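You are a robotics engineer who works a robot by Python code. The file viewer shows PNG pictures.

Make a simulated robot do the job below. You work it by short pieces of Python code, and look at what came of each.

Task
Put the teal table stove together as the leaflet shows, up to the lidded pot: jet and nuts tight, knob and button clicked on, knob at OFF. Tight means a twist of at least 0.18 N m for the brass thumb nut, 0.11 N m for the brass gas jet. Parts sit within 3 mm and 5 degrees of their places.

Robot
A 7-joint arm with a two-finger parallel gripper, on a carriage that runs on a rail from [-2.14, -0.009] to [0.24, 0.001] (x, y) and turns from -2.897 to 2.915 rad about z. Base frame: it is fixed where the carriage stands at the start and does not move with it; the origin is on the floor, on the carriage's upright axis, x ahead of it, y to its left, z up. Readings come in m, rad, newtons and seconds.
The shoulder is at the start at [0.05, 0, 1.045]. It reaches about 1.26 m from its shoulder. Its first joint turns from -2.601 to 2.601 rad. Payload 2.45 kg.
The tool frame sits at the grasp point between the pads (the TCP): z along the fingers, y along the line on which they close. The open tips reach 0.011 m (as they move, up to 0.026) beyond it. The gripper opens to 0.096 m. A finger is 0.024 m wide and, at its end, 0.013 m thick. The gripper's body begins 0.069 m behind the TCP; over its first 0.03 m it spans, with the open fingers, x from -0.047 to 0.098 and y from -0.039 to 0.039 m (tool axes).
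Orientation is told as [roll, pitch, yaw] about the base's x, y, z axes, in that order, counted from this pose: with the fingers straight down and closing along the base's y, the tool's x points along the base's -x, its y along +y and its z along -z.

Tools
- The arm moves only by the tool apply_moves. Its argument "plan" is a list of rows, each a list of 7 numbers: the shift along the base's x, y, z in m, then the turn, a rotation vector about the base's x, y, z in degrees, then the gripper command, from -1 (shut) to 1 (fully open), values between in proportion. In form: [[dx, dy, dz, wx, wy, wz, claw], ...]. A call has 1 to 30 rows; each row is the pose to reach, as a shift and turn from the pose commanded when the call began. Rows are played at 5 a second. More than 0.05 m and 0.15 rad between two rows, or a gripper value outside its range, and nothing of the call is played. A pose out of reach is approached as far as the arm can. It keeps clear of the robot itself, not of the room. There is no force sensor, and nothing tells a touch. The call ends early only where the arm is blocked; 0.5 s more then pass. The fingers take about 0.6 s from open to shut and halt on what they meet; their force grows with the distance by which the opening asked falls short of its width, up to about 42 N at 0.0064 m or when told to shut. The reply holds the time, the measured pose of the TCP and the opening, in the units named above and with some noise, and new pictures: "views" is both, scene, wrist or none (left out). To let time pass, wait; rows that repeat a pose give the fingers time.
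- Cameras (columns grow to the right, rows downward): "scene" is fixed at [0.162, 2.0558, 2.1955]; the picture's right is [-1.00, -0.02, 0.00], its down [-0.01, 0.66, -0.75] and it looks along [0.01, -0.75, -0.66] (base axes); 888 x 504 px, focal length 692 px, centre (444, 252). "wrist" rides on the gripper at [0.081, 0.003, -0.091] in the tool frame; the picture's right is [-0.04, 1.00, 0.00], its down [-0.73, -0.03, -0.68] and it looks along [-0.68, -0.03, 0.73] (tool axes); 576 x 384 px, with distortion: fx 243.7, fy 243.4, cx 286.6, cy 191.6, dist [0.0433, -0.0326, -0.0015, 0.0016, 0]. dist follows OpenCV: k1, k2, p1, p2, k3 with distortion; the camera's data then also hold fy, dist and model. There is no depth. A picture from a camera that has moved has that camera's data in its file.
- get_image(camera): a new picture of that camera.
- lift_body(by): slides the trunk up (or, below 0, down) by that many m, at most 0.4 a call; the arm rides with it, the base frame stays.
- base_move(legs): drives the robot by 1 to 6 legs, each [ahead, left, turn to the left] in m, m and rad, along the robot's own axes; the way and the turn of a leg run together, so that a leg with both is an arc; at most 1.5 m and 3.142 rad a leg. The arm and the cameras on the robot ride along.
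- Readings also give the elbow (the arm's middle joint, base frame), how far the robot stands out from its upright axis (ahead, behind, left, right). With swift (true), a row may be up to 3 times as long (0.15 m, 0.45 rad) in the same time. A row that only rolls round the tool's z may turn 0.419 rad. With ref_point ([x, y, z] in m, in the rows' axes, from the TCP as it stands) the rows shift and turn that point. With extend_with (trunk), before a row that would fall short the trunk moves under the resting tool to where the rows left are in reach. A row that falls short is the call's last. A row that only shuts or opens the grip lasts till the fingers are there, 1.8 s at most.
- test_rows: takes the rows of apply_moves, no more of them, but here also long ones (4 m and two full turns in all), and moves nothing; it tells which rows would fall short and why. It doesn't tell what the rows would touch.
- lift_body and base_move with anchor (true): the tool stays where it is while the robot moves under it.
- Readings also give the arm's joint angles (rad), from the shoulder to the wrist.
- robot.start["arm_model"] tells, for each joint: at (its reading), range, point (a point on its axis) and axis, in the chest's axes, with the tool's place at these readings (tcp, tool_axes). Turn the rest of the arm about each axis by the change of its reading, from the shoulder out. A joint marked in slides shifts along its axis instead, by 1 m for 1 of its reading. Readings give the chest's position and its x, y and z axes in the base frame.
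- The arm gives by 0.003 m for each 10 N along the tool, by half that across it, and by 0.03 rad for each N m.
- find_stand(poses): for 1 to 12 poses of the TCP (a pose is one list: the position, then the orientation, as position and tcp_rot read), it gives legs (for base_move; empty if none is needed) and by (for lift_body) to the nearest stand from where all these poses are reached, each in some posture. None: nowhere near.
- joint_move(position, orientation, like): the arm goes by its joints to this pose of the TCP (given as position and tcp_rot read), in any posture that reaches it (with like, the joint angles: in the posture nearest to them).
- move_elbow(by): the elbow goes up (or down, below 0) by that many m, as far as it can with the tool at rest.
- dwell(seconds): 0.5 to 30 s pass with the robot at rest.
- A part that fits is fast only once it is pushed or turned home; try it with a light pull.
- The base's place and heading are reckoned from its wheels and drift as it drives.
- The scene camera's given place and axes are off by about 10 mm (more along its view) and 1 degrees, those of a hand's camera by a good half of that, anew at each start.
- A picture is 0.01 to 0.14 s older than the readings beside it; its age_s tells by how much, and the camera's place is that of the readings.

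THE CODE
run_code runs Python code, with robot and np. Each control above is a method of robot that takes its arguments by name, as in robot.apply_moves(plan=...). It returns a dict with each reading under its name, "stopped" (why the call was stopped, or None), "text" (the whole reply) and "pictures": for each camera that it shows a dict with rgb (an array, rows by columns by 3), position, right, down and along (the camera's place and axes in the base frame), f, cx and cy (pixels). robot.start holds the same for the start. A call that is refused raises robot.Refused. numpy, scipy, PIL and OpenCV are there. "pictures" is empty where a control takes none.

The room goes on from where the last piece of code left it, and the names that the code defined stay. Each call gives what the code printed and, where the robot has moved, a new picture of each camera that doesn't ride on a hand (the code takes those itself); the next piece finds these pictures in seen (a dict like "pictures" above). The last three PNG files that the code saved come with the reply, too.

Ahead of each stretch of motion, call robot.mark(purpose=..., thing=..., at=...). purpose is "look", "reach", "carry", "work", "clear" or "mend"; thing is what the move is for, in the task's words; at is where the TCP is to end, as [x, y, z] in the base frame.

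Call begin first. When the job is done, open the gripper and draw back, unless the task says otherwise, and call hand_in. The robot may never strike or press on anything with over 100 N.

Request:
begin()

```text
The code runs in /workdir/runs/start0.
time_s: 0.0
position: [0.7383, -0.1819, 1.0339]
tcp_rot: [-0.001, 0.0, 0.001]
grip_width: 0.0958
joint angles: [0.258, 1.85, 0.115, 0.164, 0.0, -1.85, -0.258]
elbow: [0.6424, -0.1584, 1.2226]
trunk travel left (down, up): [-0.55, 0.16]
robot x, y, heading: [0.0004, -0.0002, 0.002]
stands out: [0.785, 2.351, 0.316, 0.251]
chest position: [-0.0008, -0.0006, 1.0442]
chest axes: [[1.0, 0.0, 0.0], [0.0, 1.0, 0.0], [0.0, 0.0, 1.0]]
at 0 s; pictures: scene
```

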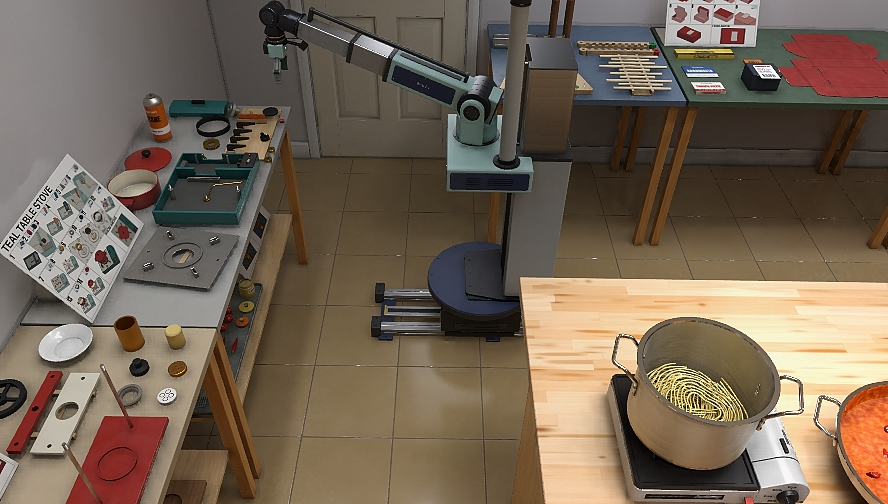

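```python
from PIL import Image
import json
for k,v in robot.start.items():
    if k!='pictures': print(k, v)
for c,p in robot.start['pictures'].items():
    print(c,{k:v for k,v in p.items() if k!='rgb'})
r=robot.get_image(camera='wrist')
p=r['pictures']['wrist']
print({k:v for k,v in p.items() if k!='rgb'})
Image.fromarray(p['rgb']).resize((1152,768),Image.LANCZOS).save('w0.png')
s=robot.start['pictures']['scene']['rgb']
Image.fromarray(s[70:340,0:320]).resize((1600,1350),Image.LANCZOS).save('s0.png')
```

```text
stopped None
text time_s: 0.0
position: [0.7383, -0.1819, 1.0339]
tcp_rot: [-0.001, 0.0, 0.001]
grip_width: 0.0958
joint angles: [0.258, 1.85, 0.115, 0.164, 0.0, -1.85, -0.258]
elbow: [0.6424, -0.1584, 1.2226]
trunk travel left (down, up): [-0.55, 0.16]
robot x, y, heading: [0.0004, -0.0002, 0.002]
stands out: [0.785, 2.351, 0.316, 0.251]
chest position: [-0.0008, -0.0006, 1.0442]
chest axes: [[1.0, 0.0, 0.0], [0.0, 1.0, 0.0], [0.0, 0.0, 1.0]]
time_s 0.0
position [0.7383, -0.1819, 1.0339]
tcp_rot [-0.001, 0.0, 0.001]
grip_width 0.0958
joint angles [0.258, 1.85, 0.115, 0.164, 0.0, -1.85, -0.258]
elbow [0.6424, -0.1584, 1.2226]
trunk travel left (down, up) [-0.55, 0.16]
robot x, y, heading [0.0004, -0.0002, 0.002]
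stands out [0.785, 2.351, 0.316, 0.251]
chest position [-0.0008, -0.0006, 1.0442]
chest axes [[1.0, 0.0, 0.0], [0.0, 1.0, 0.0], [0.0, 0.0, 1.0]]
arm_model {'at': [0.25831, 1.85057, 0.11554, 0.16476, 0.0, -1.85057, -0.25831], 'range': [[-2.56563, 2.56563], [0.66323, 2.40855], [0.0, 0.29671], [0.0, 0.29671], [-2.86234, 2.86234], [-2.00713, 2.00713], [-3.00197, 3.00197]], 'point': [[0.05, 0.0, -0.13], [0.05, 0.0, 0.0], [0.4733, -0.1118, 0.1258], [0.645, -0.1572, 0.1768], [0.645, -0.1572, 0.1768], [0.7379, -0.1818, 0.2044], [0.7379, -0.1818, 0.1394]], 'axis': [[0.0, 0.0, -1.0], [-0.2554, -0.9668, 0.0], [0.9292, -0.2455, 0.2761], [0.9292, -0.2455, 0.2761], [0.9292, -0.2455, 0.2761], [-0.2555, -0.9668, 0.0], [0.0, -0.0001, -1.0]], 'slides': [False, False, True, True, False, False, False], 'tcp': [0.7379, -0.1818, -0.0122], 'tool_axes': [[-1.0, 0.0, 0.0], [0.0, 1.0, -0.0001], [0.0, -0.0001, -1.0]]}
scene {'position': array([0.162 , 2.0558, 2.1955]), 'right': array([-0.9999, -0.0162,  0.    ]), 'down': array([-0.0107,  0.6613, -0.7501]), 'along': array([ 0.0121, -0.75  , -0.6614]), 'f': 692.4, 'cx': 444.0, 'cy': 252.0, 'age_s': 0.112}
wrist {'position': array([ 0.656 , -0.1777,  1.1237]), 'right': array([3.970e-02, 9.992e-01, 1.000e-04]), 'down': array([ 0.7339, -0.0294,  0.6787]), 'along': array([ 0.6781, -0.0268, -0.7345]), 'f': 243.7, 'cx': 286.6, 'cy': 191.6, 'fy': 243.4, 'dist': array([ 0.0433, -0.0326, -0.0015,  0.0016,  0.    ]), 'model': 'radial', 'age_s': 0.106}
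{'position': array([ 0.656 , -0.1777,  1.1237]), 'right': array([3.970e-02, 9.992e-01, 1.000e-04]), 'down': array([ 0.7339, -0.0294,  0.6787]), 'along': array([ 0.6781, -0.0268, -0.7345]), 'f': 243.7, 'cx': 286.6, 'cy': 191.6, 'fy': 243.4, 'dist': array([ 0.0433, -0.0326, -0.0015,  0.0016,  0.    ]), 'model': 'radial', 'age_s': 0.106}
at 0 s; pictures: w0.png, s0.png
```

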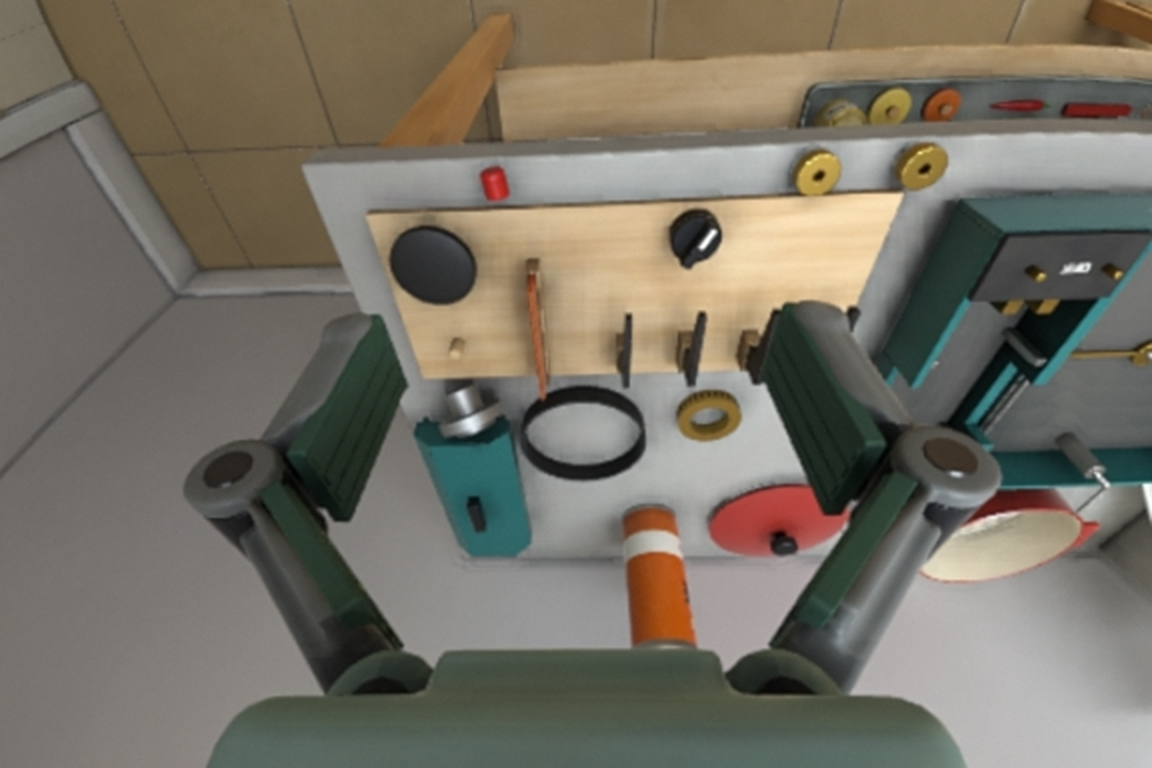

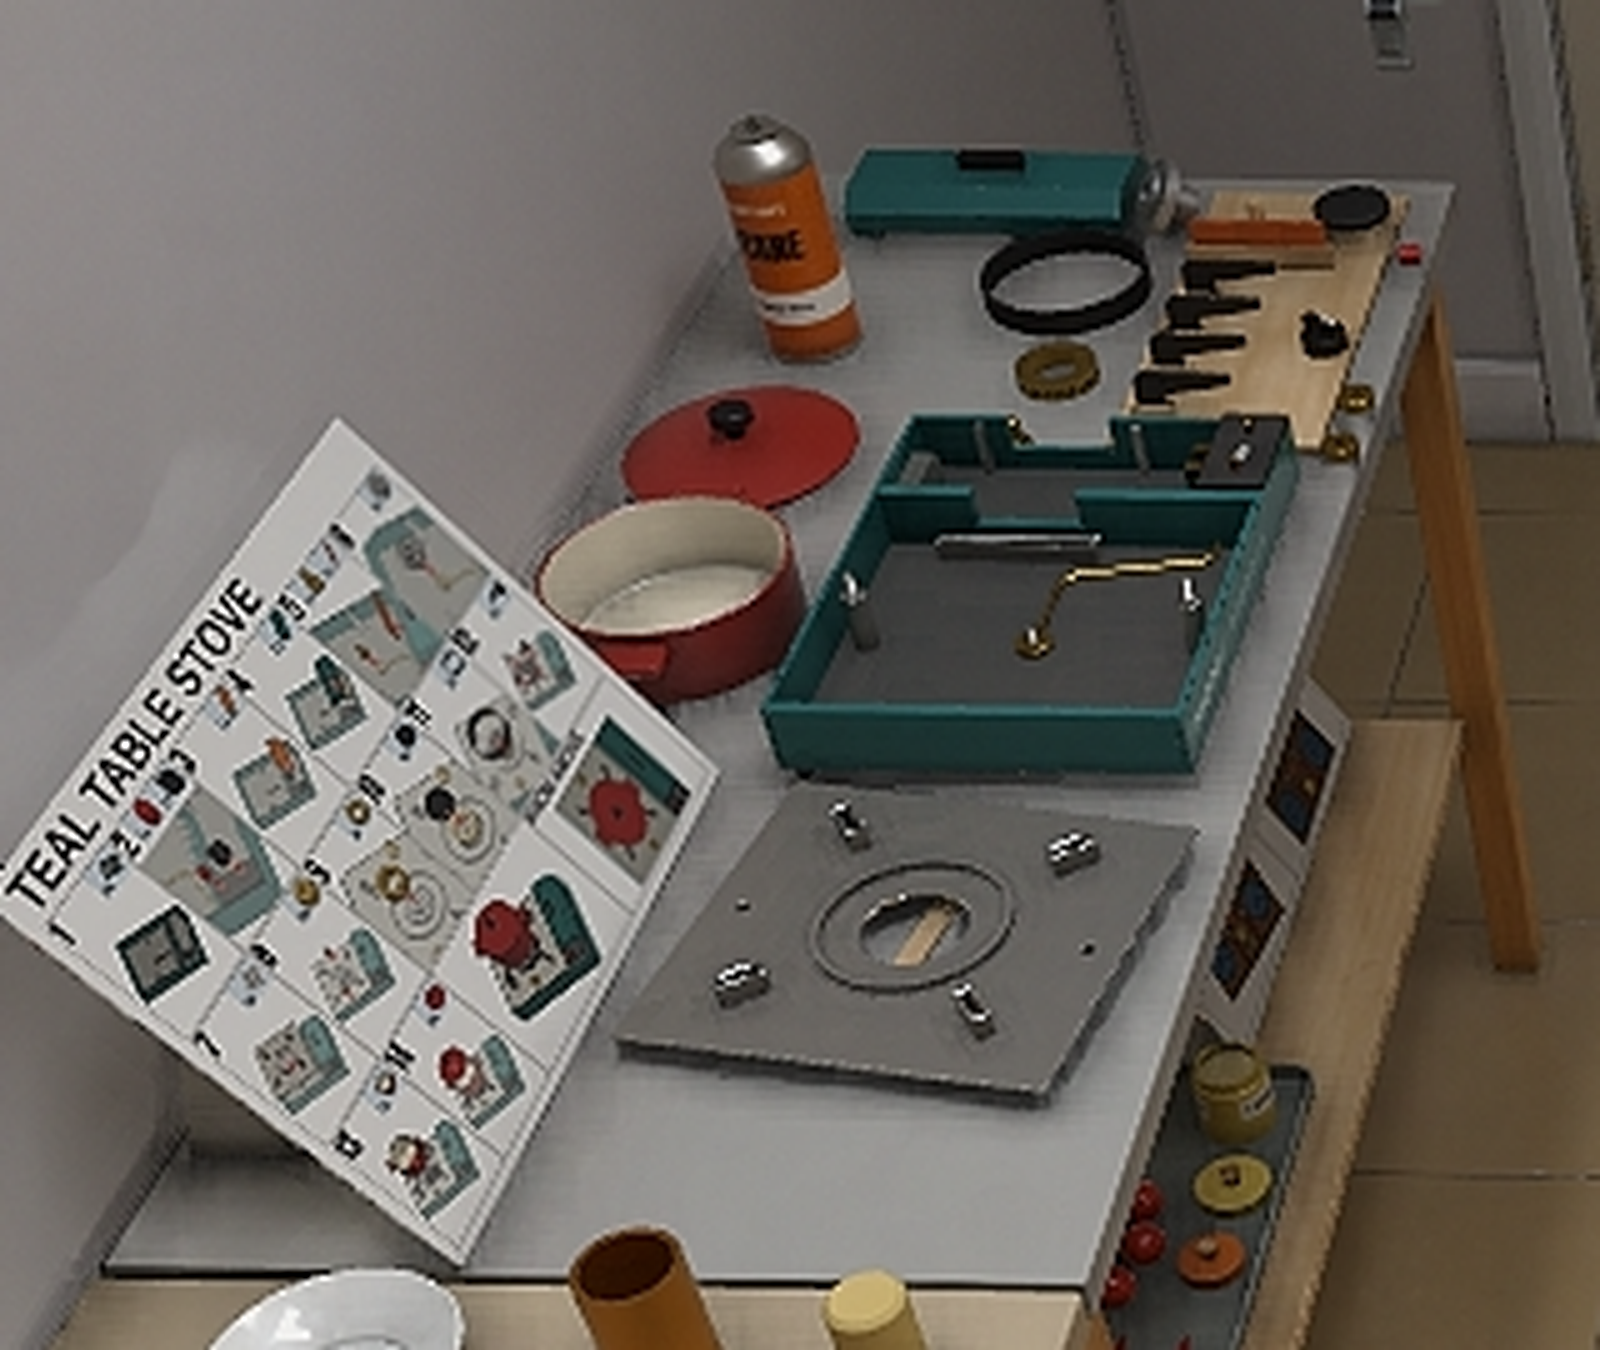

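```python
import cv2, time
from scipy.spatial.transform import Rotation as Rot
np.set_printoptions(precision=4,suppress=True,linewidth=150)
def camR(p): return np.array([p['right'],p['down'],p['along']],float).T
def Kmat(p): return np.array([[p['f'],0,p['cx']],[0,p.get('fy',p['f']),p['cy']],[0,0,1.]])
def ray(p,uv):
    d=np.array(p.get('dist',np.zeros(5)),float)
    n=cv2.undistortPoints(np.array([[uv]],float),Kmat(p),d)[0,0]
    v=camR(p)@np.array([n[0],n[1],1.]); return np.array(p['position'],float), v/np.linalg.norm(v)
def proj(p,X):
    X=np.atleast_2d(np.array(X,float))
    Xc=(X-np.array(p['position']))@camR(p)
    d=np.array(p.get('dist',np.zeros(5)),float)
    uv,_=cv2.projectPoints(Xc,np.zeros(3),np.zeros(3),Kmat(p),d); return uv[:,0]
def onz(p,uv,z):
    o,d=ray(p,uv); return o+d*(z-o[2])/d[2]
def tri(obs):
    A=np.zeros((3,3));b=np.zeros(3);rs=[ray(p,uv) for p,uv in obs]
    for o,d in rs:
        M=np.eye(3)-np.outer(d,d);A+=M;b+=M@o
    X=np.linalg.solve(A,b)
    return X,[np.linalg.norm(np.cross(X-o,d)) for o,d in rs]
def snap(cam='wrist',n=4):
    ps=[robot.get_image(camera=cam)['pictures'][cam] for i in range(n)]
    p=dict(ps[-1]); p['rgb']=np.mean([q['rgb'].astype(float) for q in ps],0).round().astype(np.uint8)
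    for k in ['position','right','down','along']: p[k]=np.mean([q[k] for q in ps],0)
    return p
S0=snap('scene',8); W0=snap('wrist',8)
for name,a,b in [('button',(281.8,120.5),(247.5,92)),('nut1',(271,149.5),(409,86)),('nut2',(268,159.5),(461.5,83)),('corner',(290.5,107),(151.5,82)),('lidknob',(146,153),(392,272)),('cap',(270.4,111),(217,132))]:
    print(name,tri([(S0,a),(W0,b)]))
Image.fromarray(S0['rgb'][140:330,0:160]).resize((1280,1520),Image.BICUBIC).save('s0.png')
```

```text
button (array([ 0.7902, -0.2283,  0.8289]), [np.float64(0.023516253449277044), np.float64(0.023516253449276773)])
nut1 (array([ 0.7926, -0.033 ,  0.8254]), [np.float64(0.0230131247264012), np.float64(0.02301312472640127)])
nut2 (array([0.7915, 0.029 , 0.8244]), [np.float64(0.022229075286329957), np.float64(0.022229075286330075)])
corner (array([ 0.7765, -0.3393,  0.8262]), [np.float64(0.024480781997927834), np.float64(0.02448078199792799)])
lidknob (array([1.2176, 0.0457, 0.8425]), [np.float64(0.023938645012525177), np.float64(0.023938645012525607)])
cap (array([ 0.8425, -0.2801,  0.8337]), [np.float64(0.02563449871149367), np.float64(0.025634498711493394)])
at 0 s; pictures: s0.png
```

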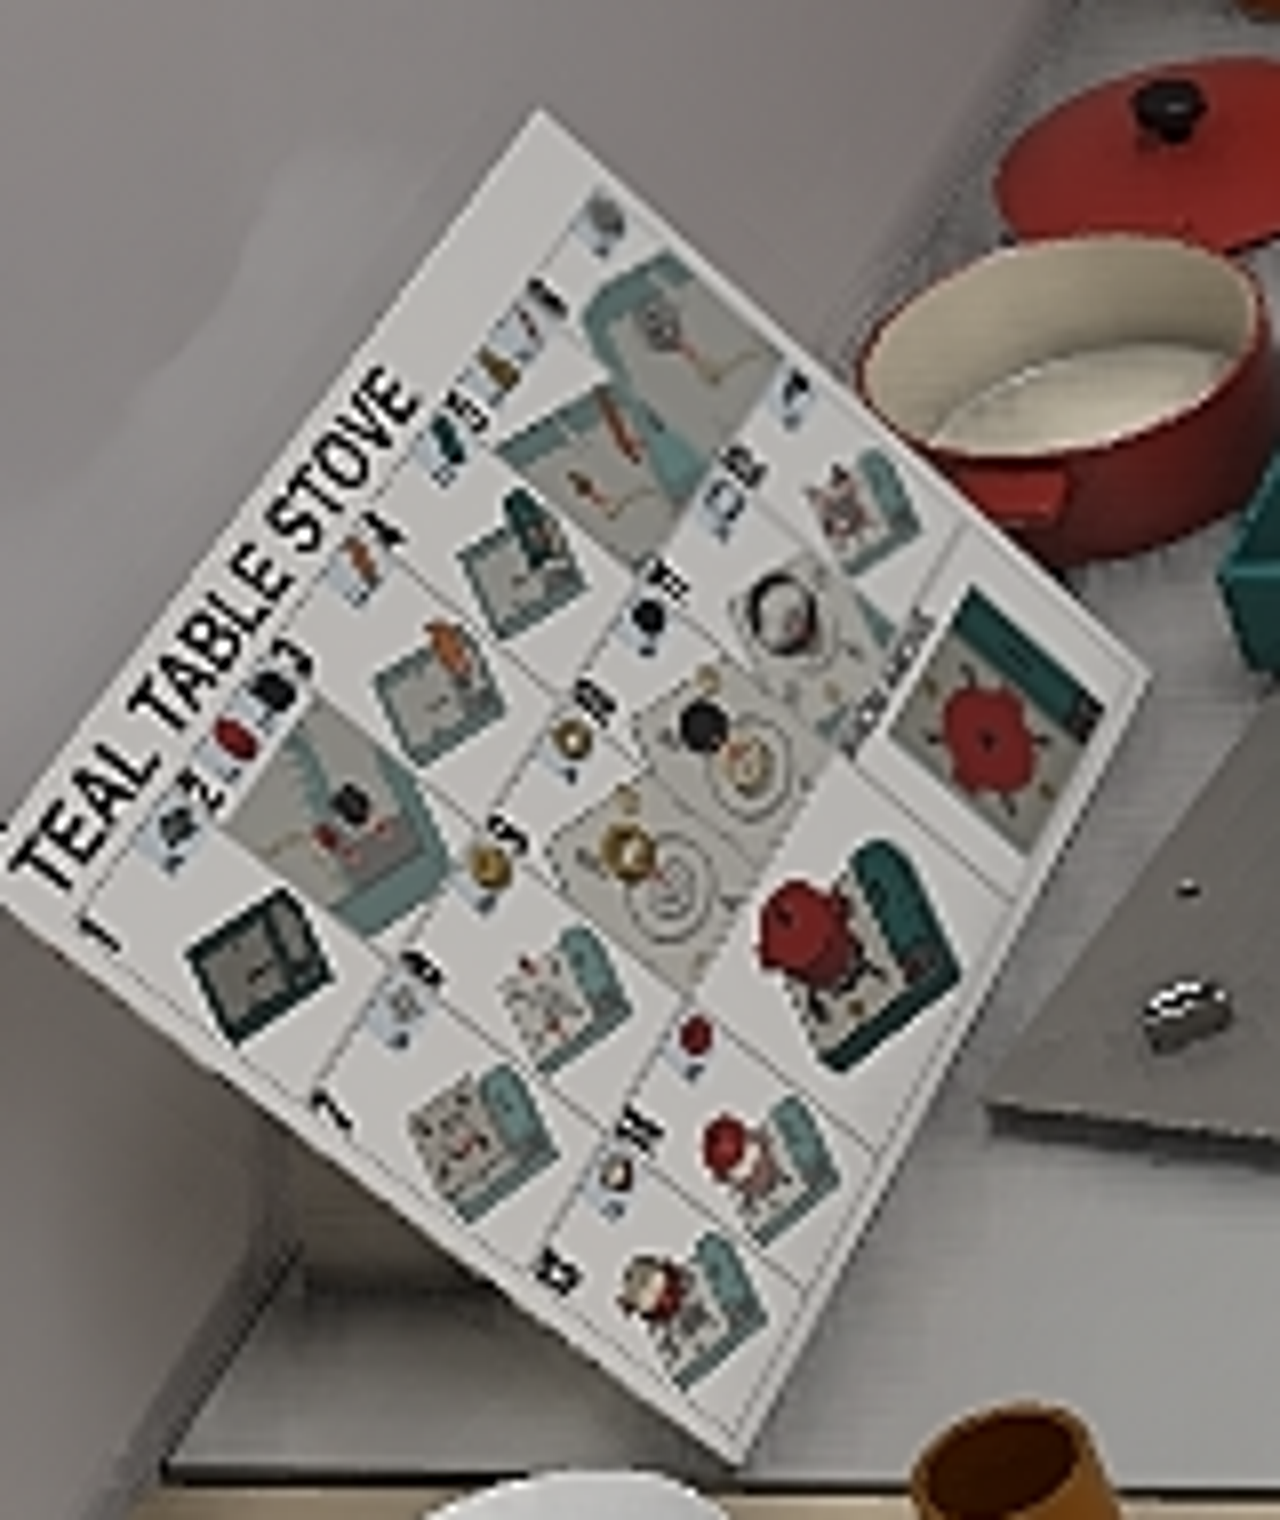

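```python
S0=snap('scene',16)
src=np.array([[-2.0,252.0],[67.5,153.0],[143.5,224.5],[92.0,323.0]],np.float32)
Wd,Hd=1600,1130
Hm=cv2.getPerspectiveTransform(src,np.array([[0,0],[Wd,0],[Wd,Hd],[0,Hd]],np.float32))
Image.fromarray(cv2.warpPerspective(S0['rgb'],Hm,(Wd,Hd),flags=cv2.INTER_CUBIC)).save('leaf.png')
for uv in [(143.5,224.5),(92,323),(290.5,107),(217,327),(21,324),(124,278),(209,289),(239,236),(155,224),(239,223)]:
    print(uv,onz(S0,uv,0.80))
r=robot.test_rows(plan=[[0,0.5,0.1,0,0,0,1]]);print(r['text'])
print(proj(S0,robot.start['position']))
Image.fromarray(S0['rgb'][0:120,230:350]).resize((1200,1200),Image.BICUBIC).save('s1.png')
```

```text
(143.5, 224.5) [1.1485 0.3562 0.8   ]
(92, 323) [1.1436 0.782  0.8   ]
(290.5, 107) [ 0.8151 -0.3928  0.8   ]
(217, 327) [0.7985 0.7911 0.8   ]
(21, 324) [1.3356 0.7888 0.8   ]
(124, 278) [1.1209 0.6034 0.8   ]
(209, 289) [0.8601 0.645  0.8   ]
(239, 236) [0.8302 0.4081 0.8   ]
(155, 224) [1.1126 0.3531 0.8   ]
(239, 223) [0.8456 0.3437 0.8   ]
every row is in reach
[[291.6113  78.5448]]
at 0 s; pictures: scene, leaf.png, s1.png
```

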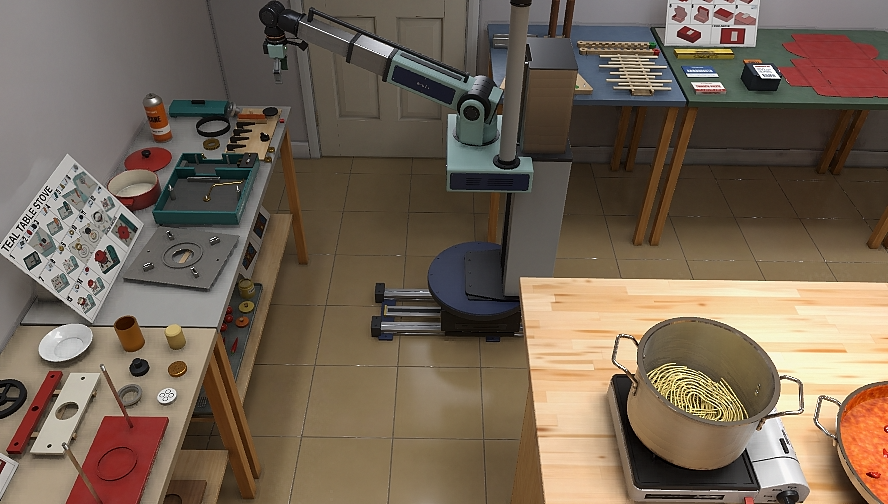

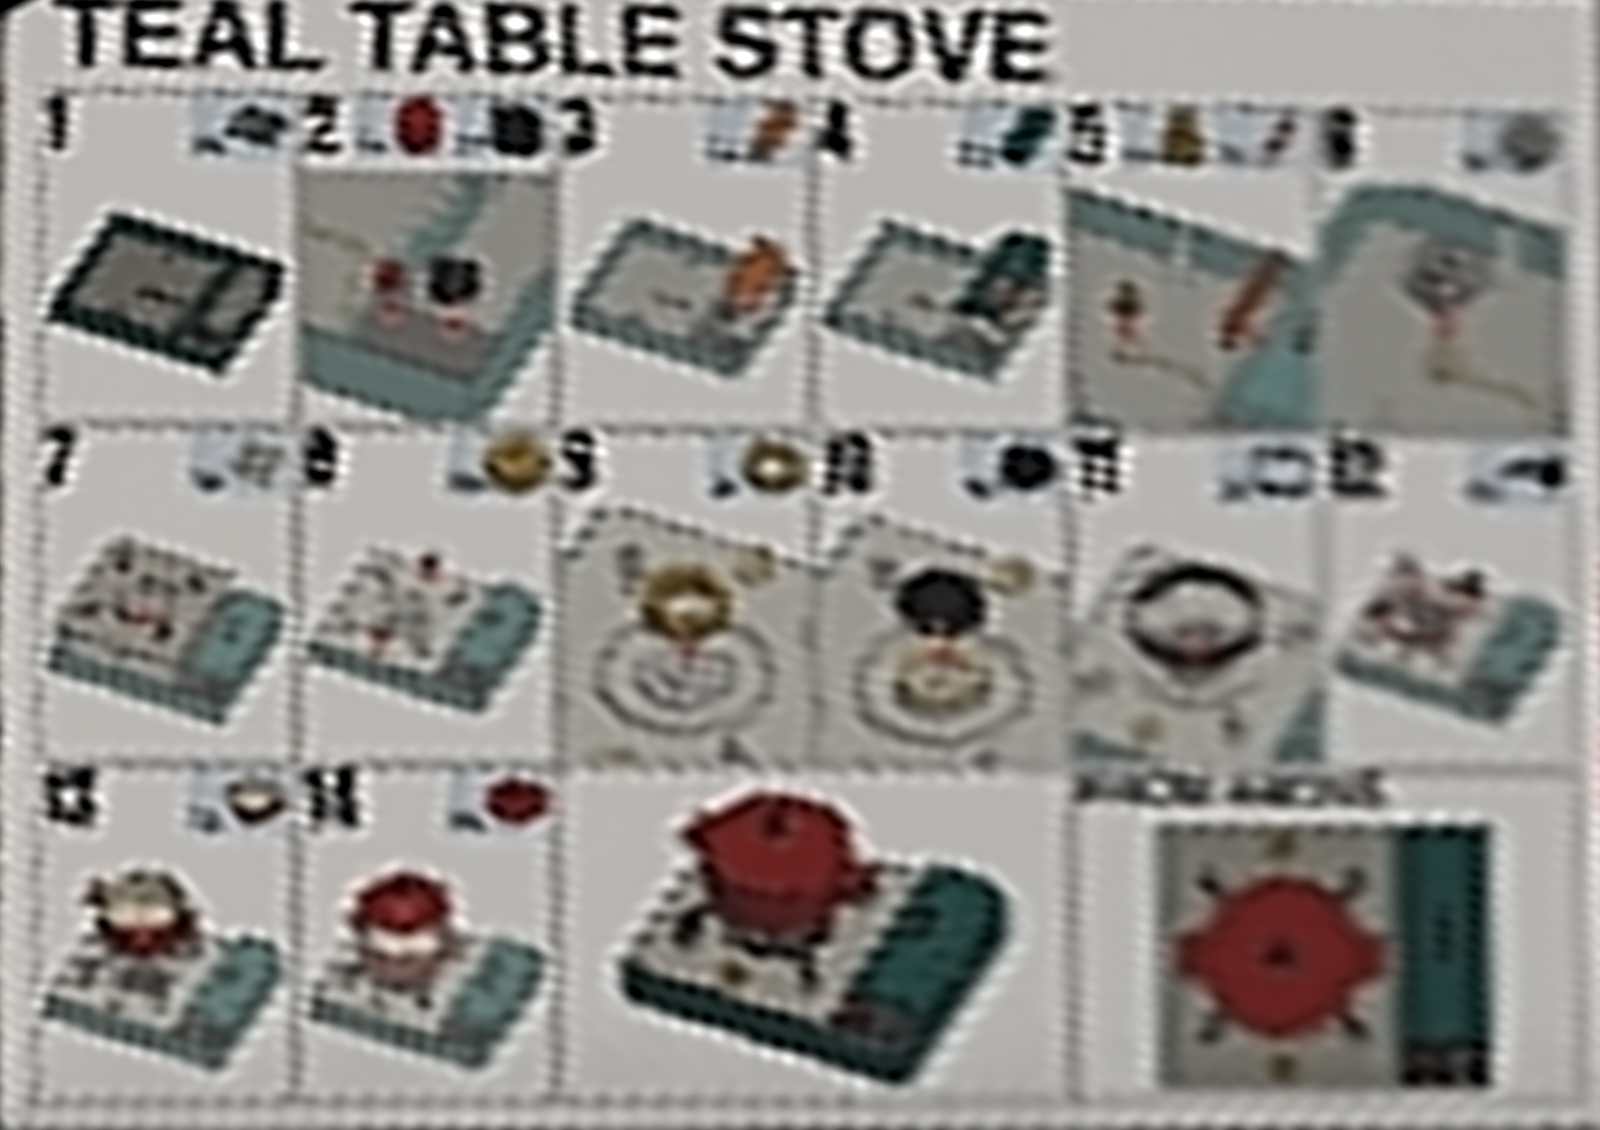

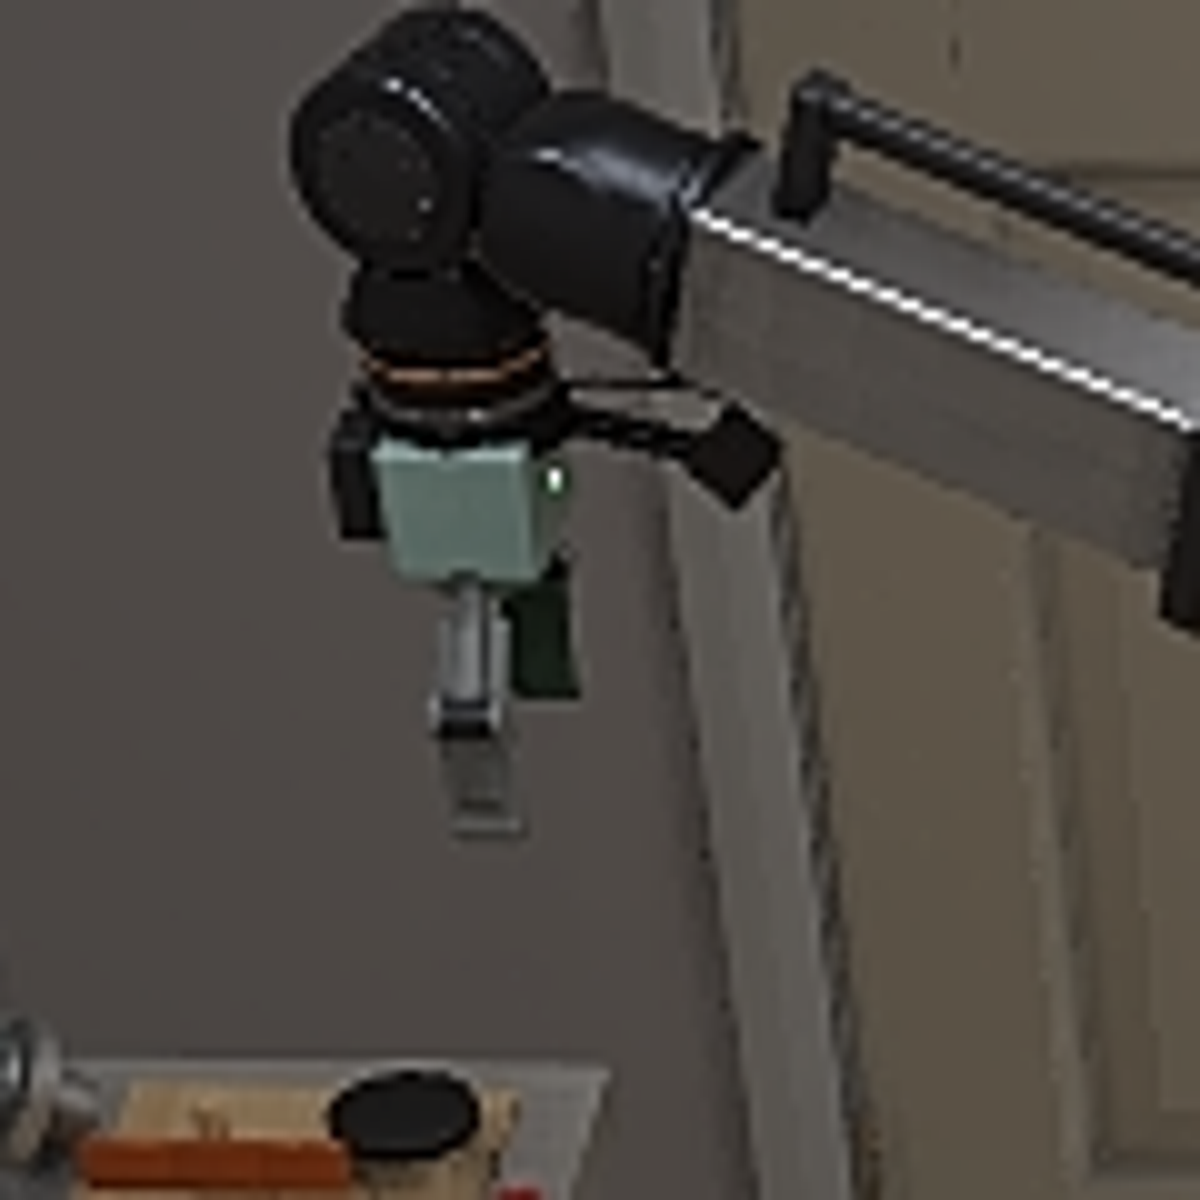

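```python
R0=np.diag([-1.,1,-1])
def RR(roll=0,pitch=0,yaw=0): return Rot.from_euler('xyz',[roll,pitch,yaw],degrees=True).as_matrix()@R0
def Rof(rpy): return Rot.from_euler('xyz',rpy).as_matrix()@R0
def rpyof(R): return Rot.from_matrix(R@R0.T).as_euler('xyz')
V={}
def look(name,n=6):
    rs=[robot.get_image(camera='wrist') for i in range(n)]
    ps=[r['pictures']['wrist'] for r in rs]
    p=dict(ps[-1]); p['rgb']=np.mean([q['rgb'].astype(float) for q in ps],0).round().astype(np.uint8)
    for k in ['position','right','down','along']: p[k]=np.mean([q[k] for q in ps],0)
    p['all']=rs
    V[name]=p
    return p
p=look('start',8)
print(p['all'][0].keys()); print(p['all'][0]['text'])
for r in p['all']: print(r['pictures']['wrist']['position'],r['pictures']['wrist']['along'],r.get('position'),r.get('tcp_rot'))
robot.mark(purpose='reach',thing='stove parts on the table',at=[0.938,-0.182,1.034])
r=robot.base_move(legs=[[0.2,0,0]]); print(r['text'])
p=look('b1')
Image.fromarray(p['rgb'][::-1,::-1]).resize((1728,1152),Image.BICUBIC).save('w0.png')
```

```text
dict_keys(['stopped', 'text', 'taken', 'pictures'])
taken
[ 0.656  -0.1777  1.1237] [ 0.6781 -0.0268 -0.7345] None None
[ 0.656  -0.1777  1.1237] [ 0.6781 -0.0268 -0.7345] None None
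[ 0.656  -0.1777  1.1237] [ 0.6781 -0.0268 -0.7345] None None
[ 0.656  -0.1777  1.1237] [ 0.6781 -0.0268 -0.7345] None None
[ 0.656  -0.1777  1.1237] [ 0.6781 -0.0268 -0.7345] None None
[ 0.656  -0.1777  1.1237] [ 0.6781 -0.0268 -0.7345] None None
[ 0.656  -0.1777  1.1237] [ 0.6781 -0.0268 -0.7345] None None
[ 0.656  -0.1777  1.1237] [ 0.6781 -0.0268 -0.7345] None None
time_s: 1.8
position: [0.9361, -0.1789, 1.0319]
tcp_rot: [-0.001, 0.0, 0.003]
grip_width: 0.0958
joint angles: [0.258, 1.85, 0.115, 0.164, 0.0, -1.85, -0.258]
elbow: [0.8418, -0.1568, 1.2205]
trunk travel left (down, up): [-0.55, 0.16]
robot x, y, heading: [0.1963, 0.0014, 0.0]
stands out: [0.785, 2.548, 0.316, 0.251]
chest position: [0.1966, 0.0008, 1.0444]
chest axes: [[1.0, 0.0023, -0.0001], [-0.0023, 1.0, 0.0], [0.0001, 0.0, 1.0]]
at 2 s; pictures: scene, w0.png
```

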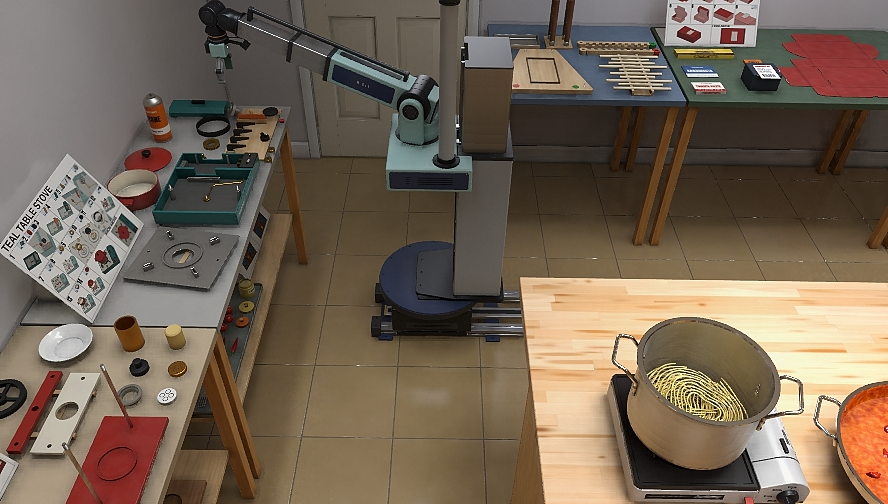

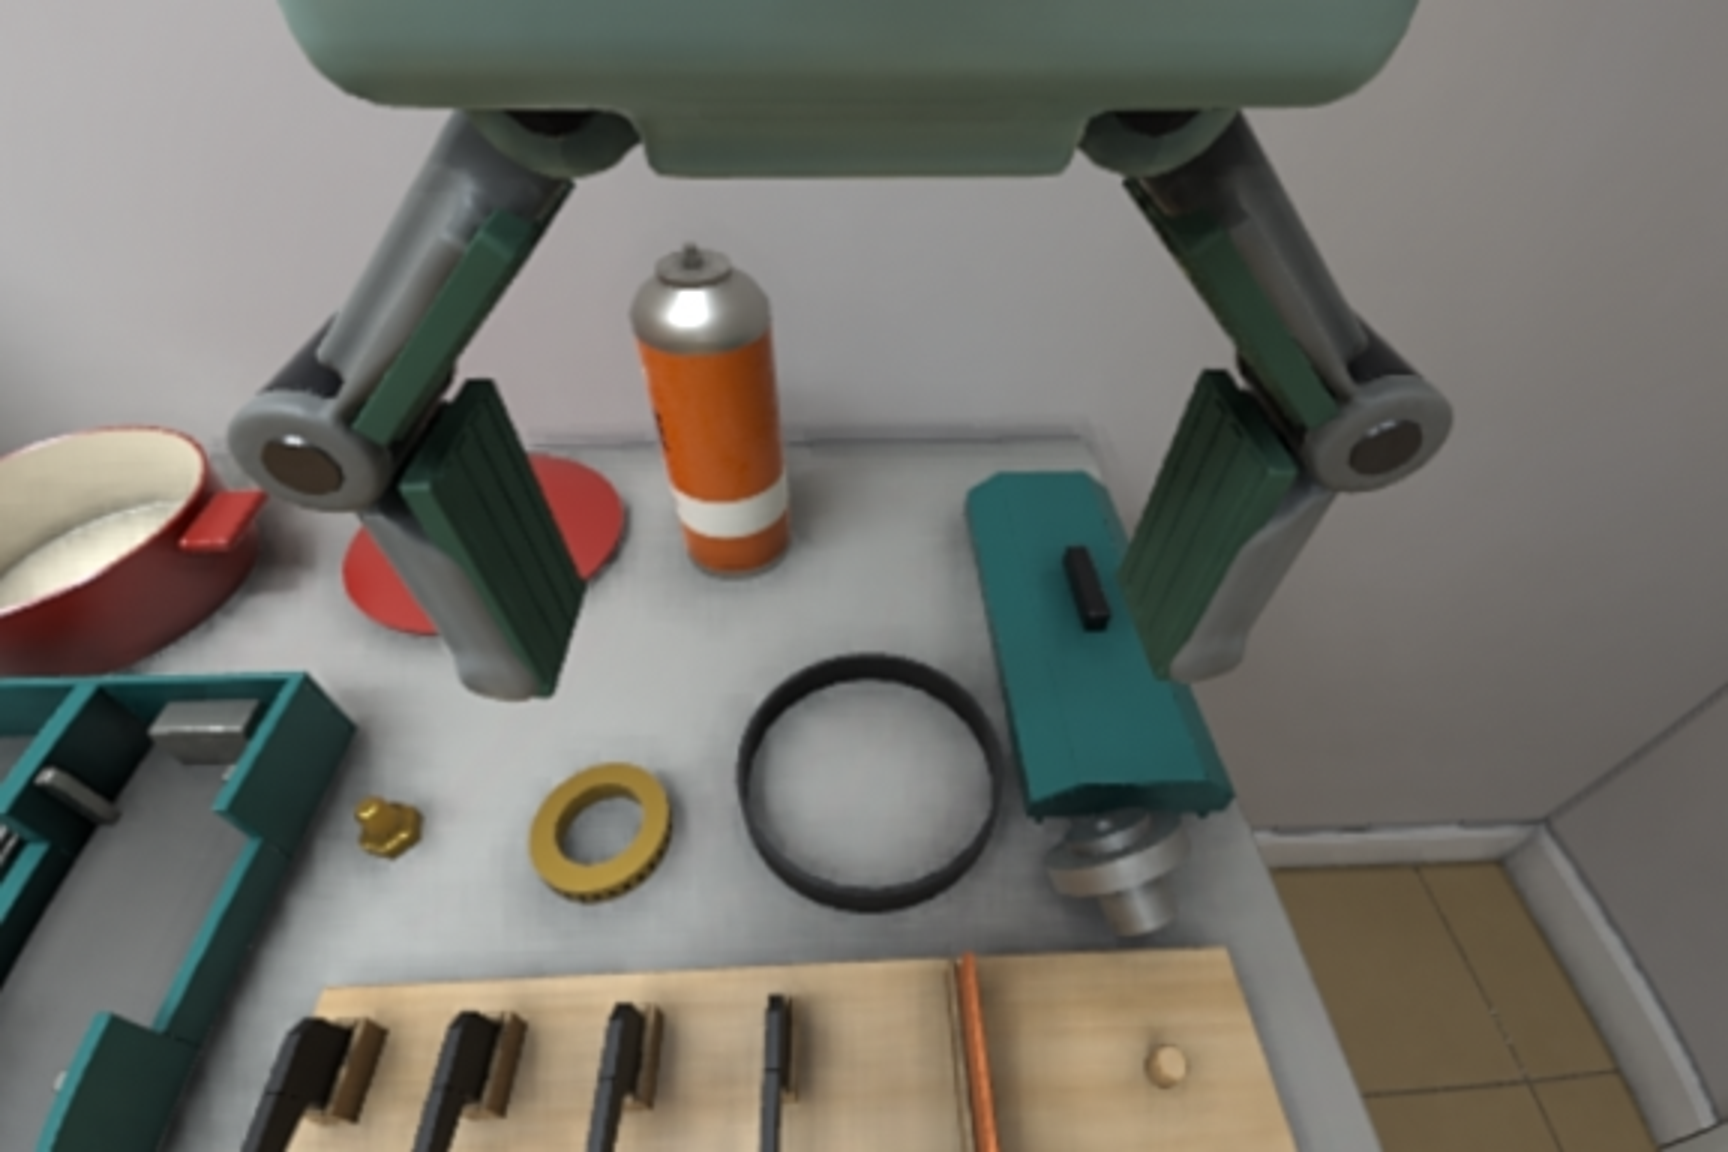

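```python
def flip(p):
    q=dict(p); q['rgb']=np.ascontiguousarray(p['rgb'][::-1,::-1]); q['right']=-np.array(p['right']); q['down']=-np.array(p['down'])
    q['cx']=575-p['cx']; q['cy']=383-p['cy']; d=np.array(p['dist'],float).copy(); d[2:4]*=-1; q['dist']=d; q.pop('all',None); return q
for k in list(V): V[k]=flip(V[k])
def look(name,n=6):
    ps=[robot.get_image(camera='wrist')['pictures']['wrist'] for i in range(n)]
    p=dict(ps[-1]); p['rgb']=np.mean([q['rgb'].astype(float) for q in ps[1:]],0).round().astype(np.uint8)
    for k in ['position','right','down','along']: p[k]=np.mean([q[k] for q in ps[1:]],0)
    p=flip(p); p['spread']=np.ptp([q['position'] for q in ps],axis=0)
    V[name]=p
    return p
from PIL import ImageDraw
def show(p,fn,box=None,s=3,pts=None,lines=None,grid=True,gamma=1.0):
    im=p['rgb']; H,W=im.shape[:2]
    if box is None: box=(0,0,W,H)
    x0,y0,x1,y1=[int(round(v)) for v in box]
    M=np.array([[s,0,-x0*s],[0,s,-y0*s]],float)
    out=cv2.warpAffine(im,M,((x1-x0)*s,(y1-y0)*s),flags=cv2.INTER_CUBIC)
    if gamma!=1: out=(255*(out/255.)**gamma).astype(np.uint8)
    I=Image.fromarray(out); d=ImageDraw.Draw(I)
    if grid:
        st=50 if s<=3 else (20 if s<=6 else 10)
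        for x in range((x0//st+1)*st,x1,st): d.line([((x-x0)*s,0),((x-x0)*s,8)],fill=(255,255,0)); d.text(((x-x0)*s+2,8),str(x),fill=(255,255,0))
        for y in range((y0//st+1)*st,y1,st): d.line([(0,(y-y0)*s),(8,(y-y0)*s)],fill=(255,255,0)); d.text((10,(y-y0)*s-4),str(y),fill=(255,255,0))
    if pts is not None:
        for u,v in np.atleast_2d(pts):
            a,b=(u-x0)*s,(v-y0)*s; d.line([(a-5,b),(a+5,b)],fill=(0,255,0)); d.line([(a,b-5),(a,b+5)],fill=(0,255,0))
    if lines is not None:
        for L in lines: d.line([((u-x0)*s,(v-y0)*s) for u,v in L],fill=(255,0,255))
    if fn: I.save(fn)
    return I
for k in V: print(k,V[k]['position'],V[k]['right'],V[k]['along'])
show(V['start'],'w0.png')
show(V['b1'],'w1.png',box=(320,230,440,330),s=12)
show(V['start'],'w2.png',box=(290,130,410,230),s=12)
```

```text
start [ 0.656  -0.1777  1.1237] [-0.0397 -0.9992 -0.0001] [ 0.6781 -0.0268 -0.7345]
b1 [ 0.8544 -0.1758  1.1239] [-0.038  -0.9993  0.0008] [ 0.6783 -0.0263 -0.7342]
at 2 s; pictures: w0.png, w1.png, w2.png
```

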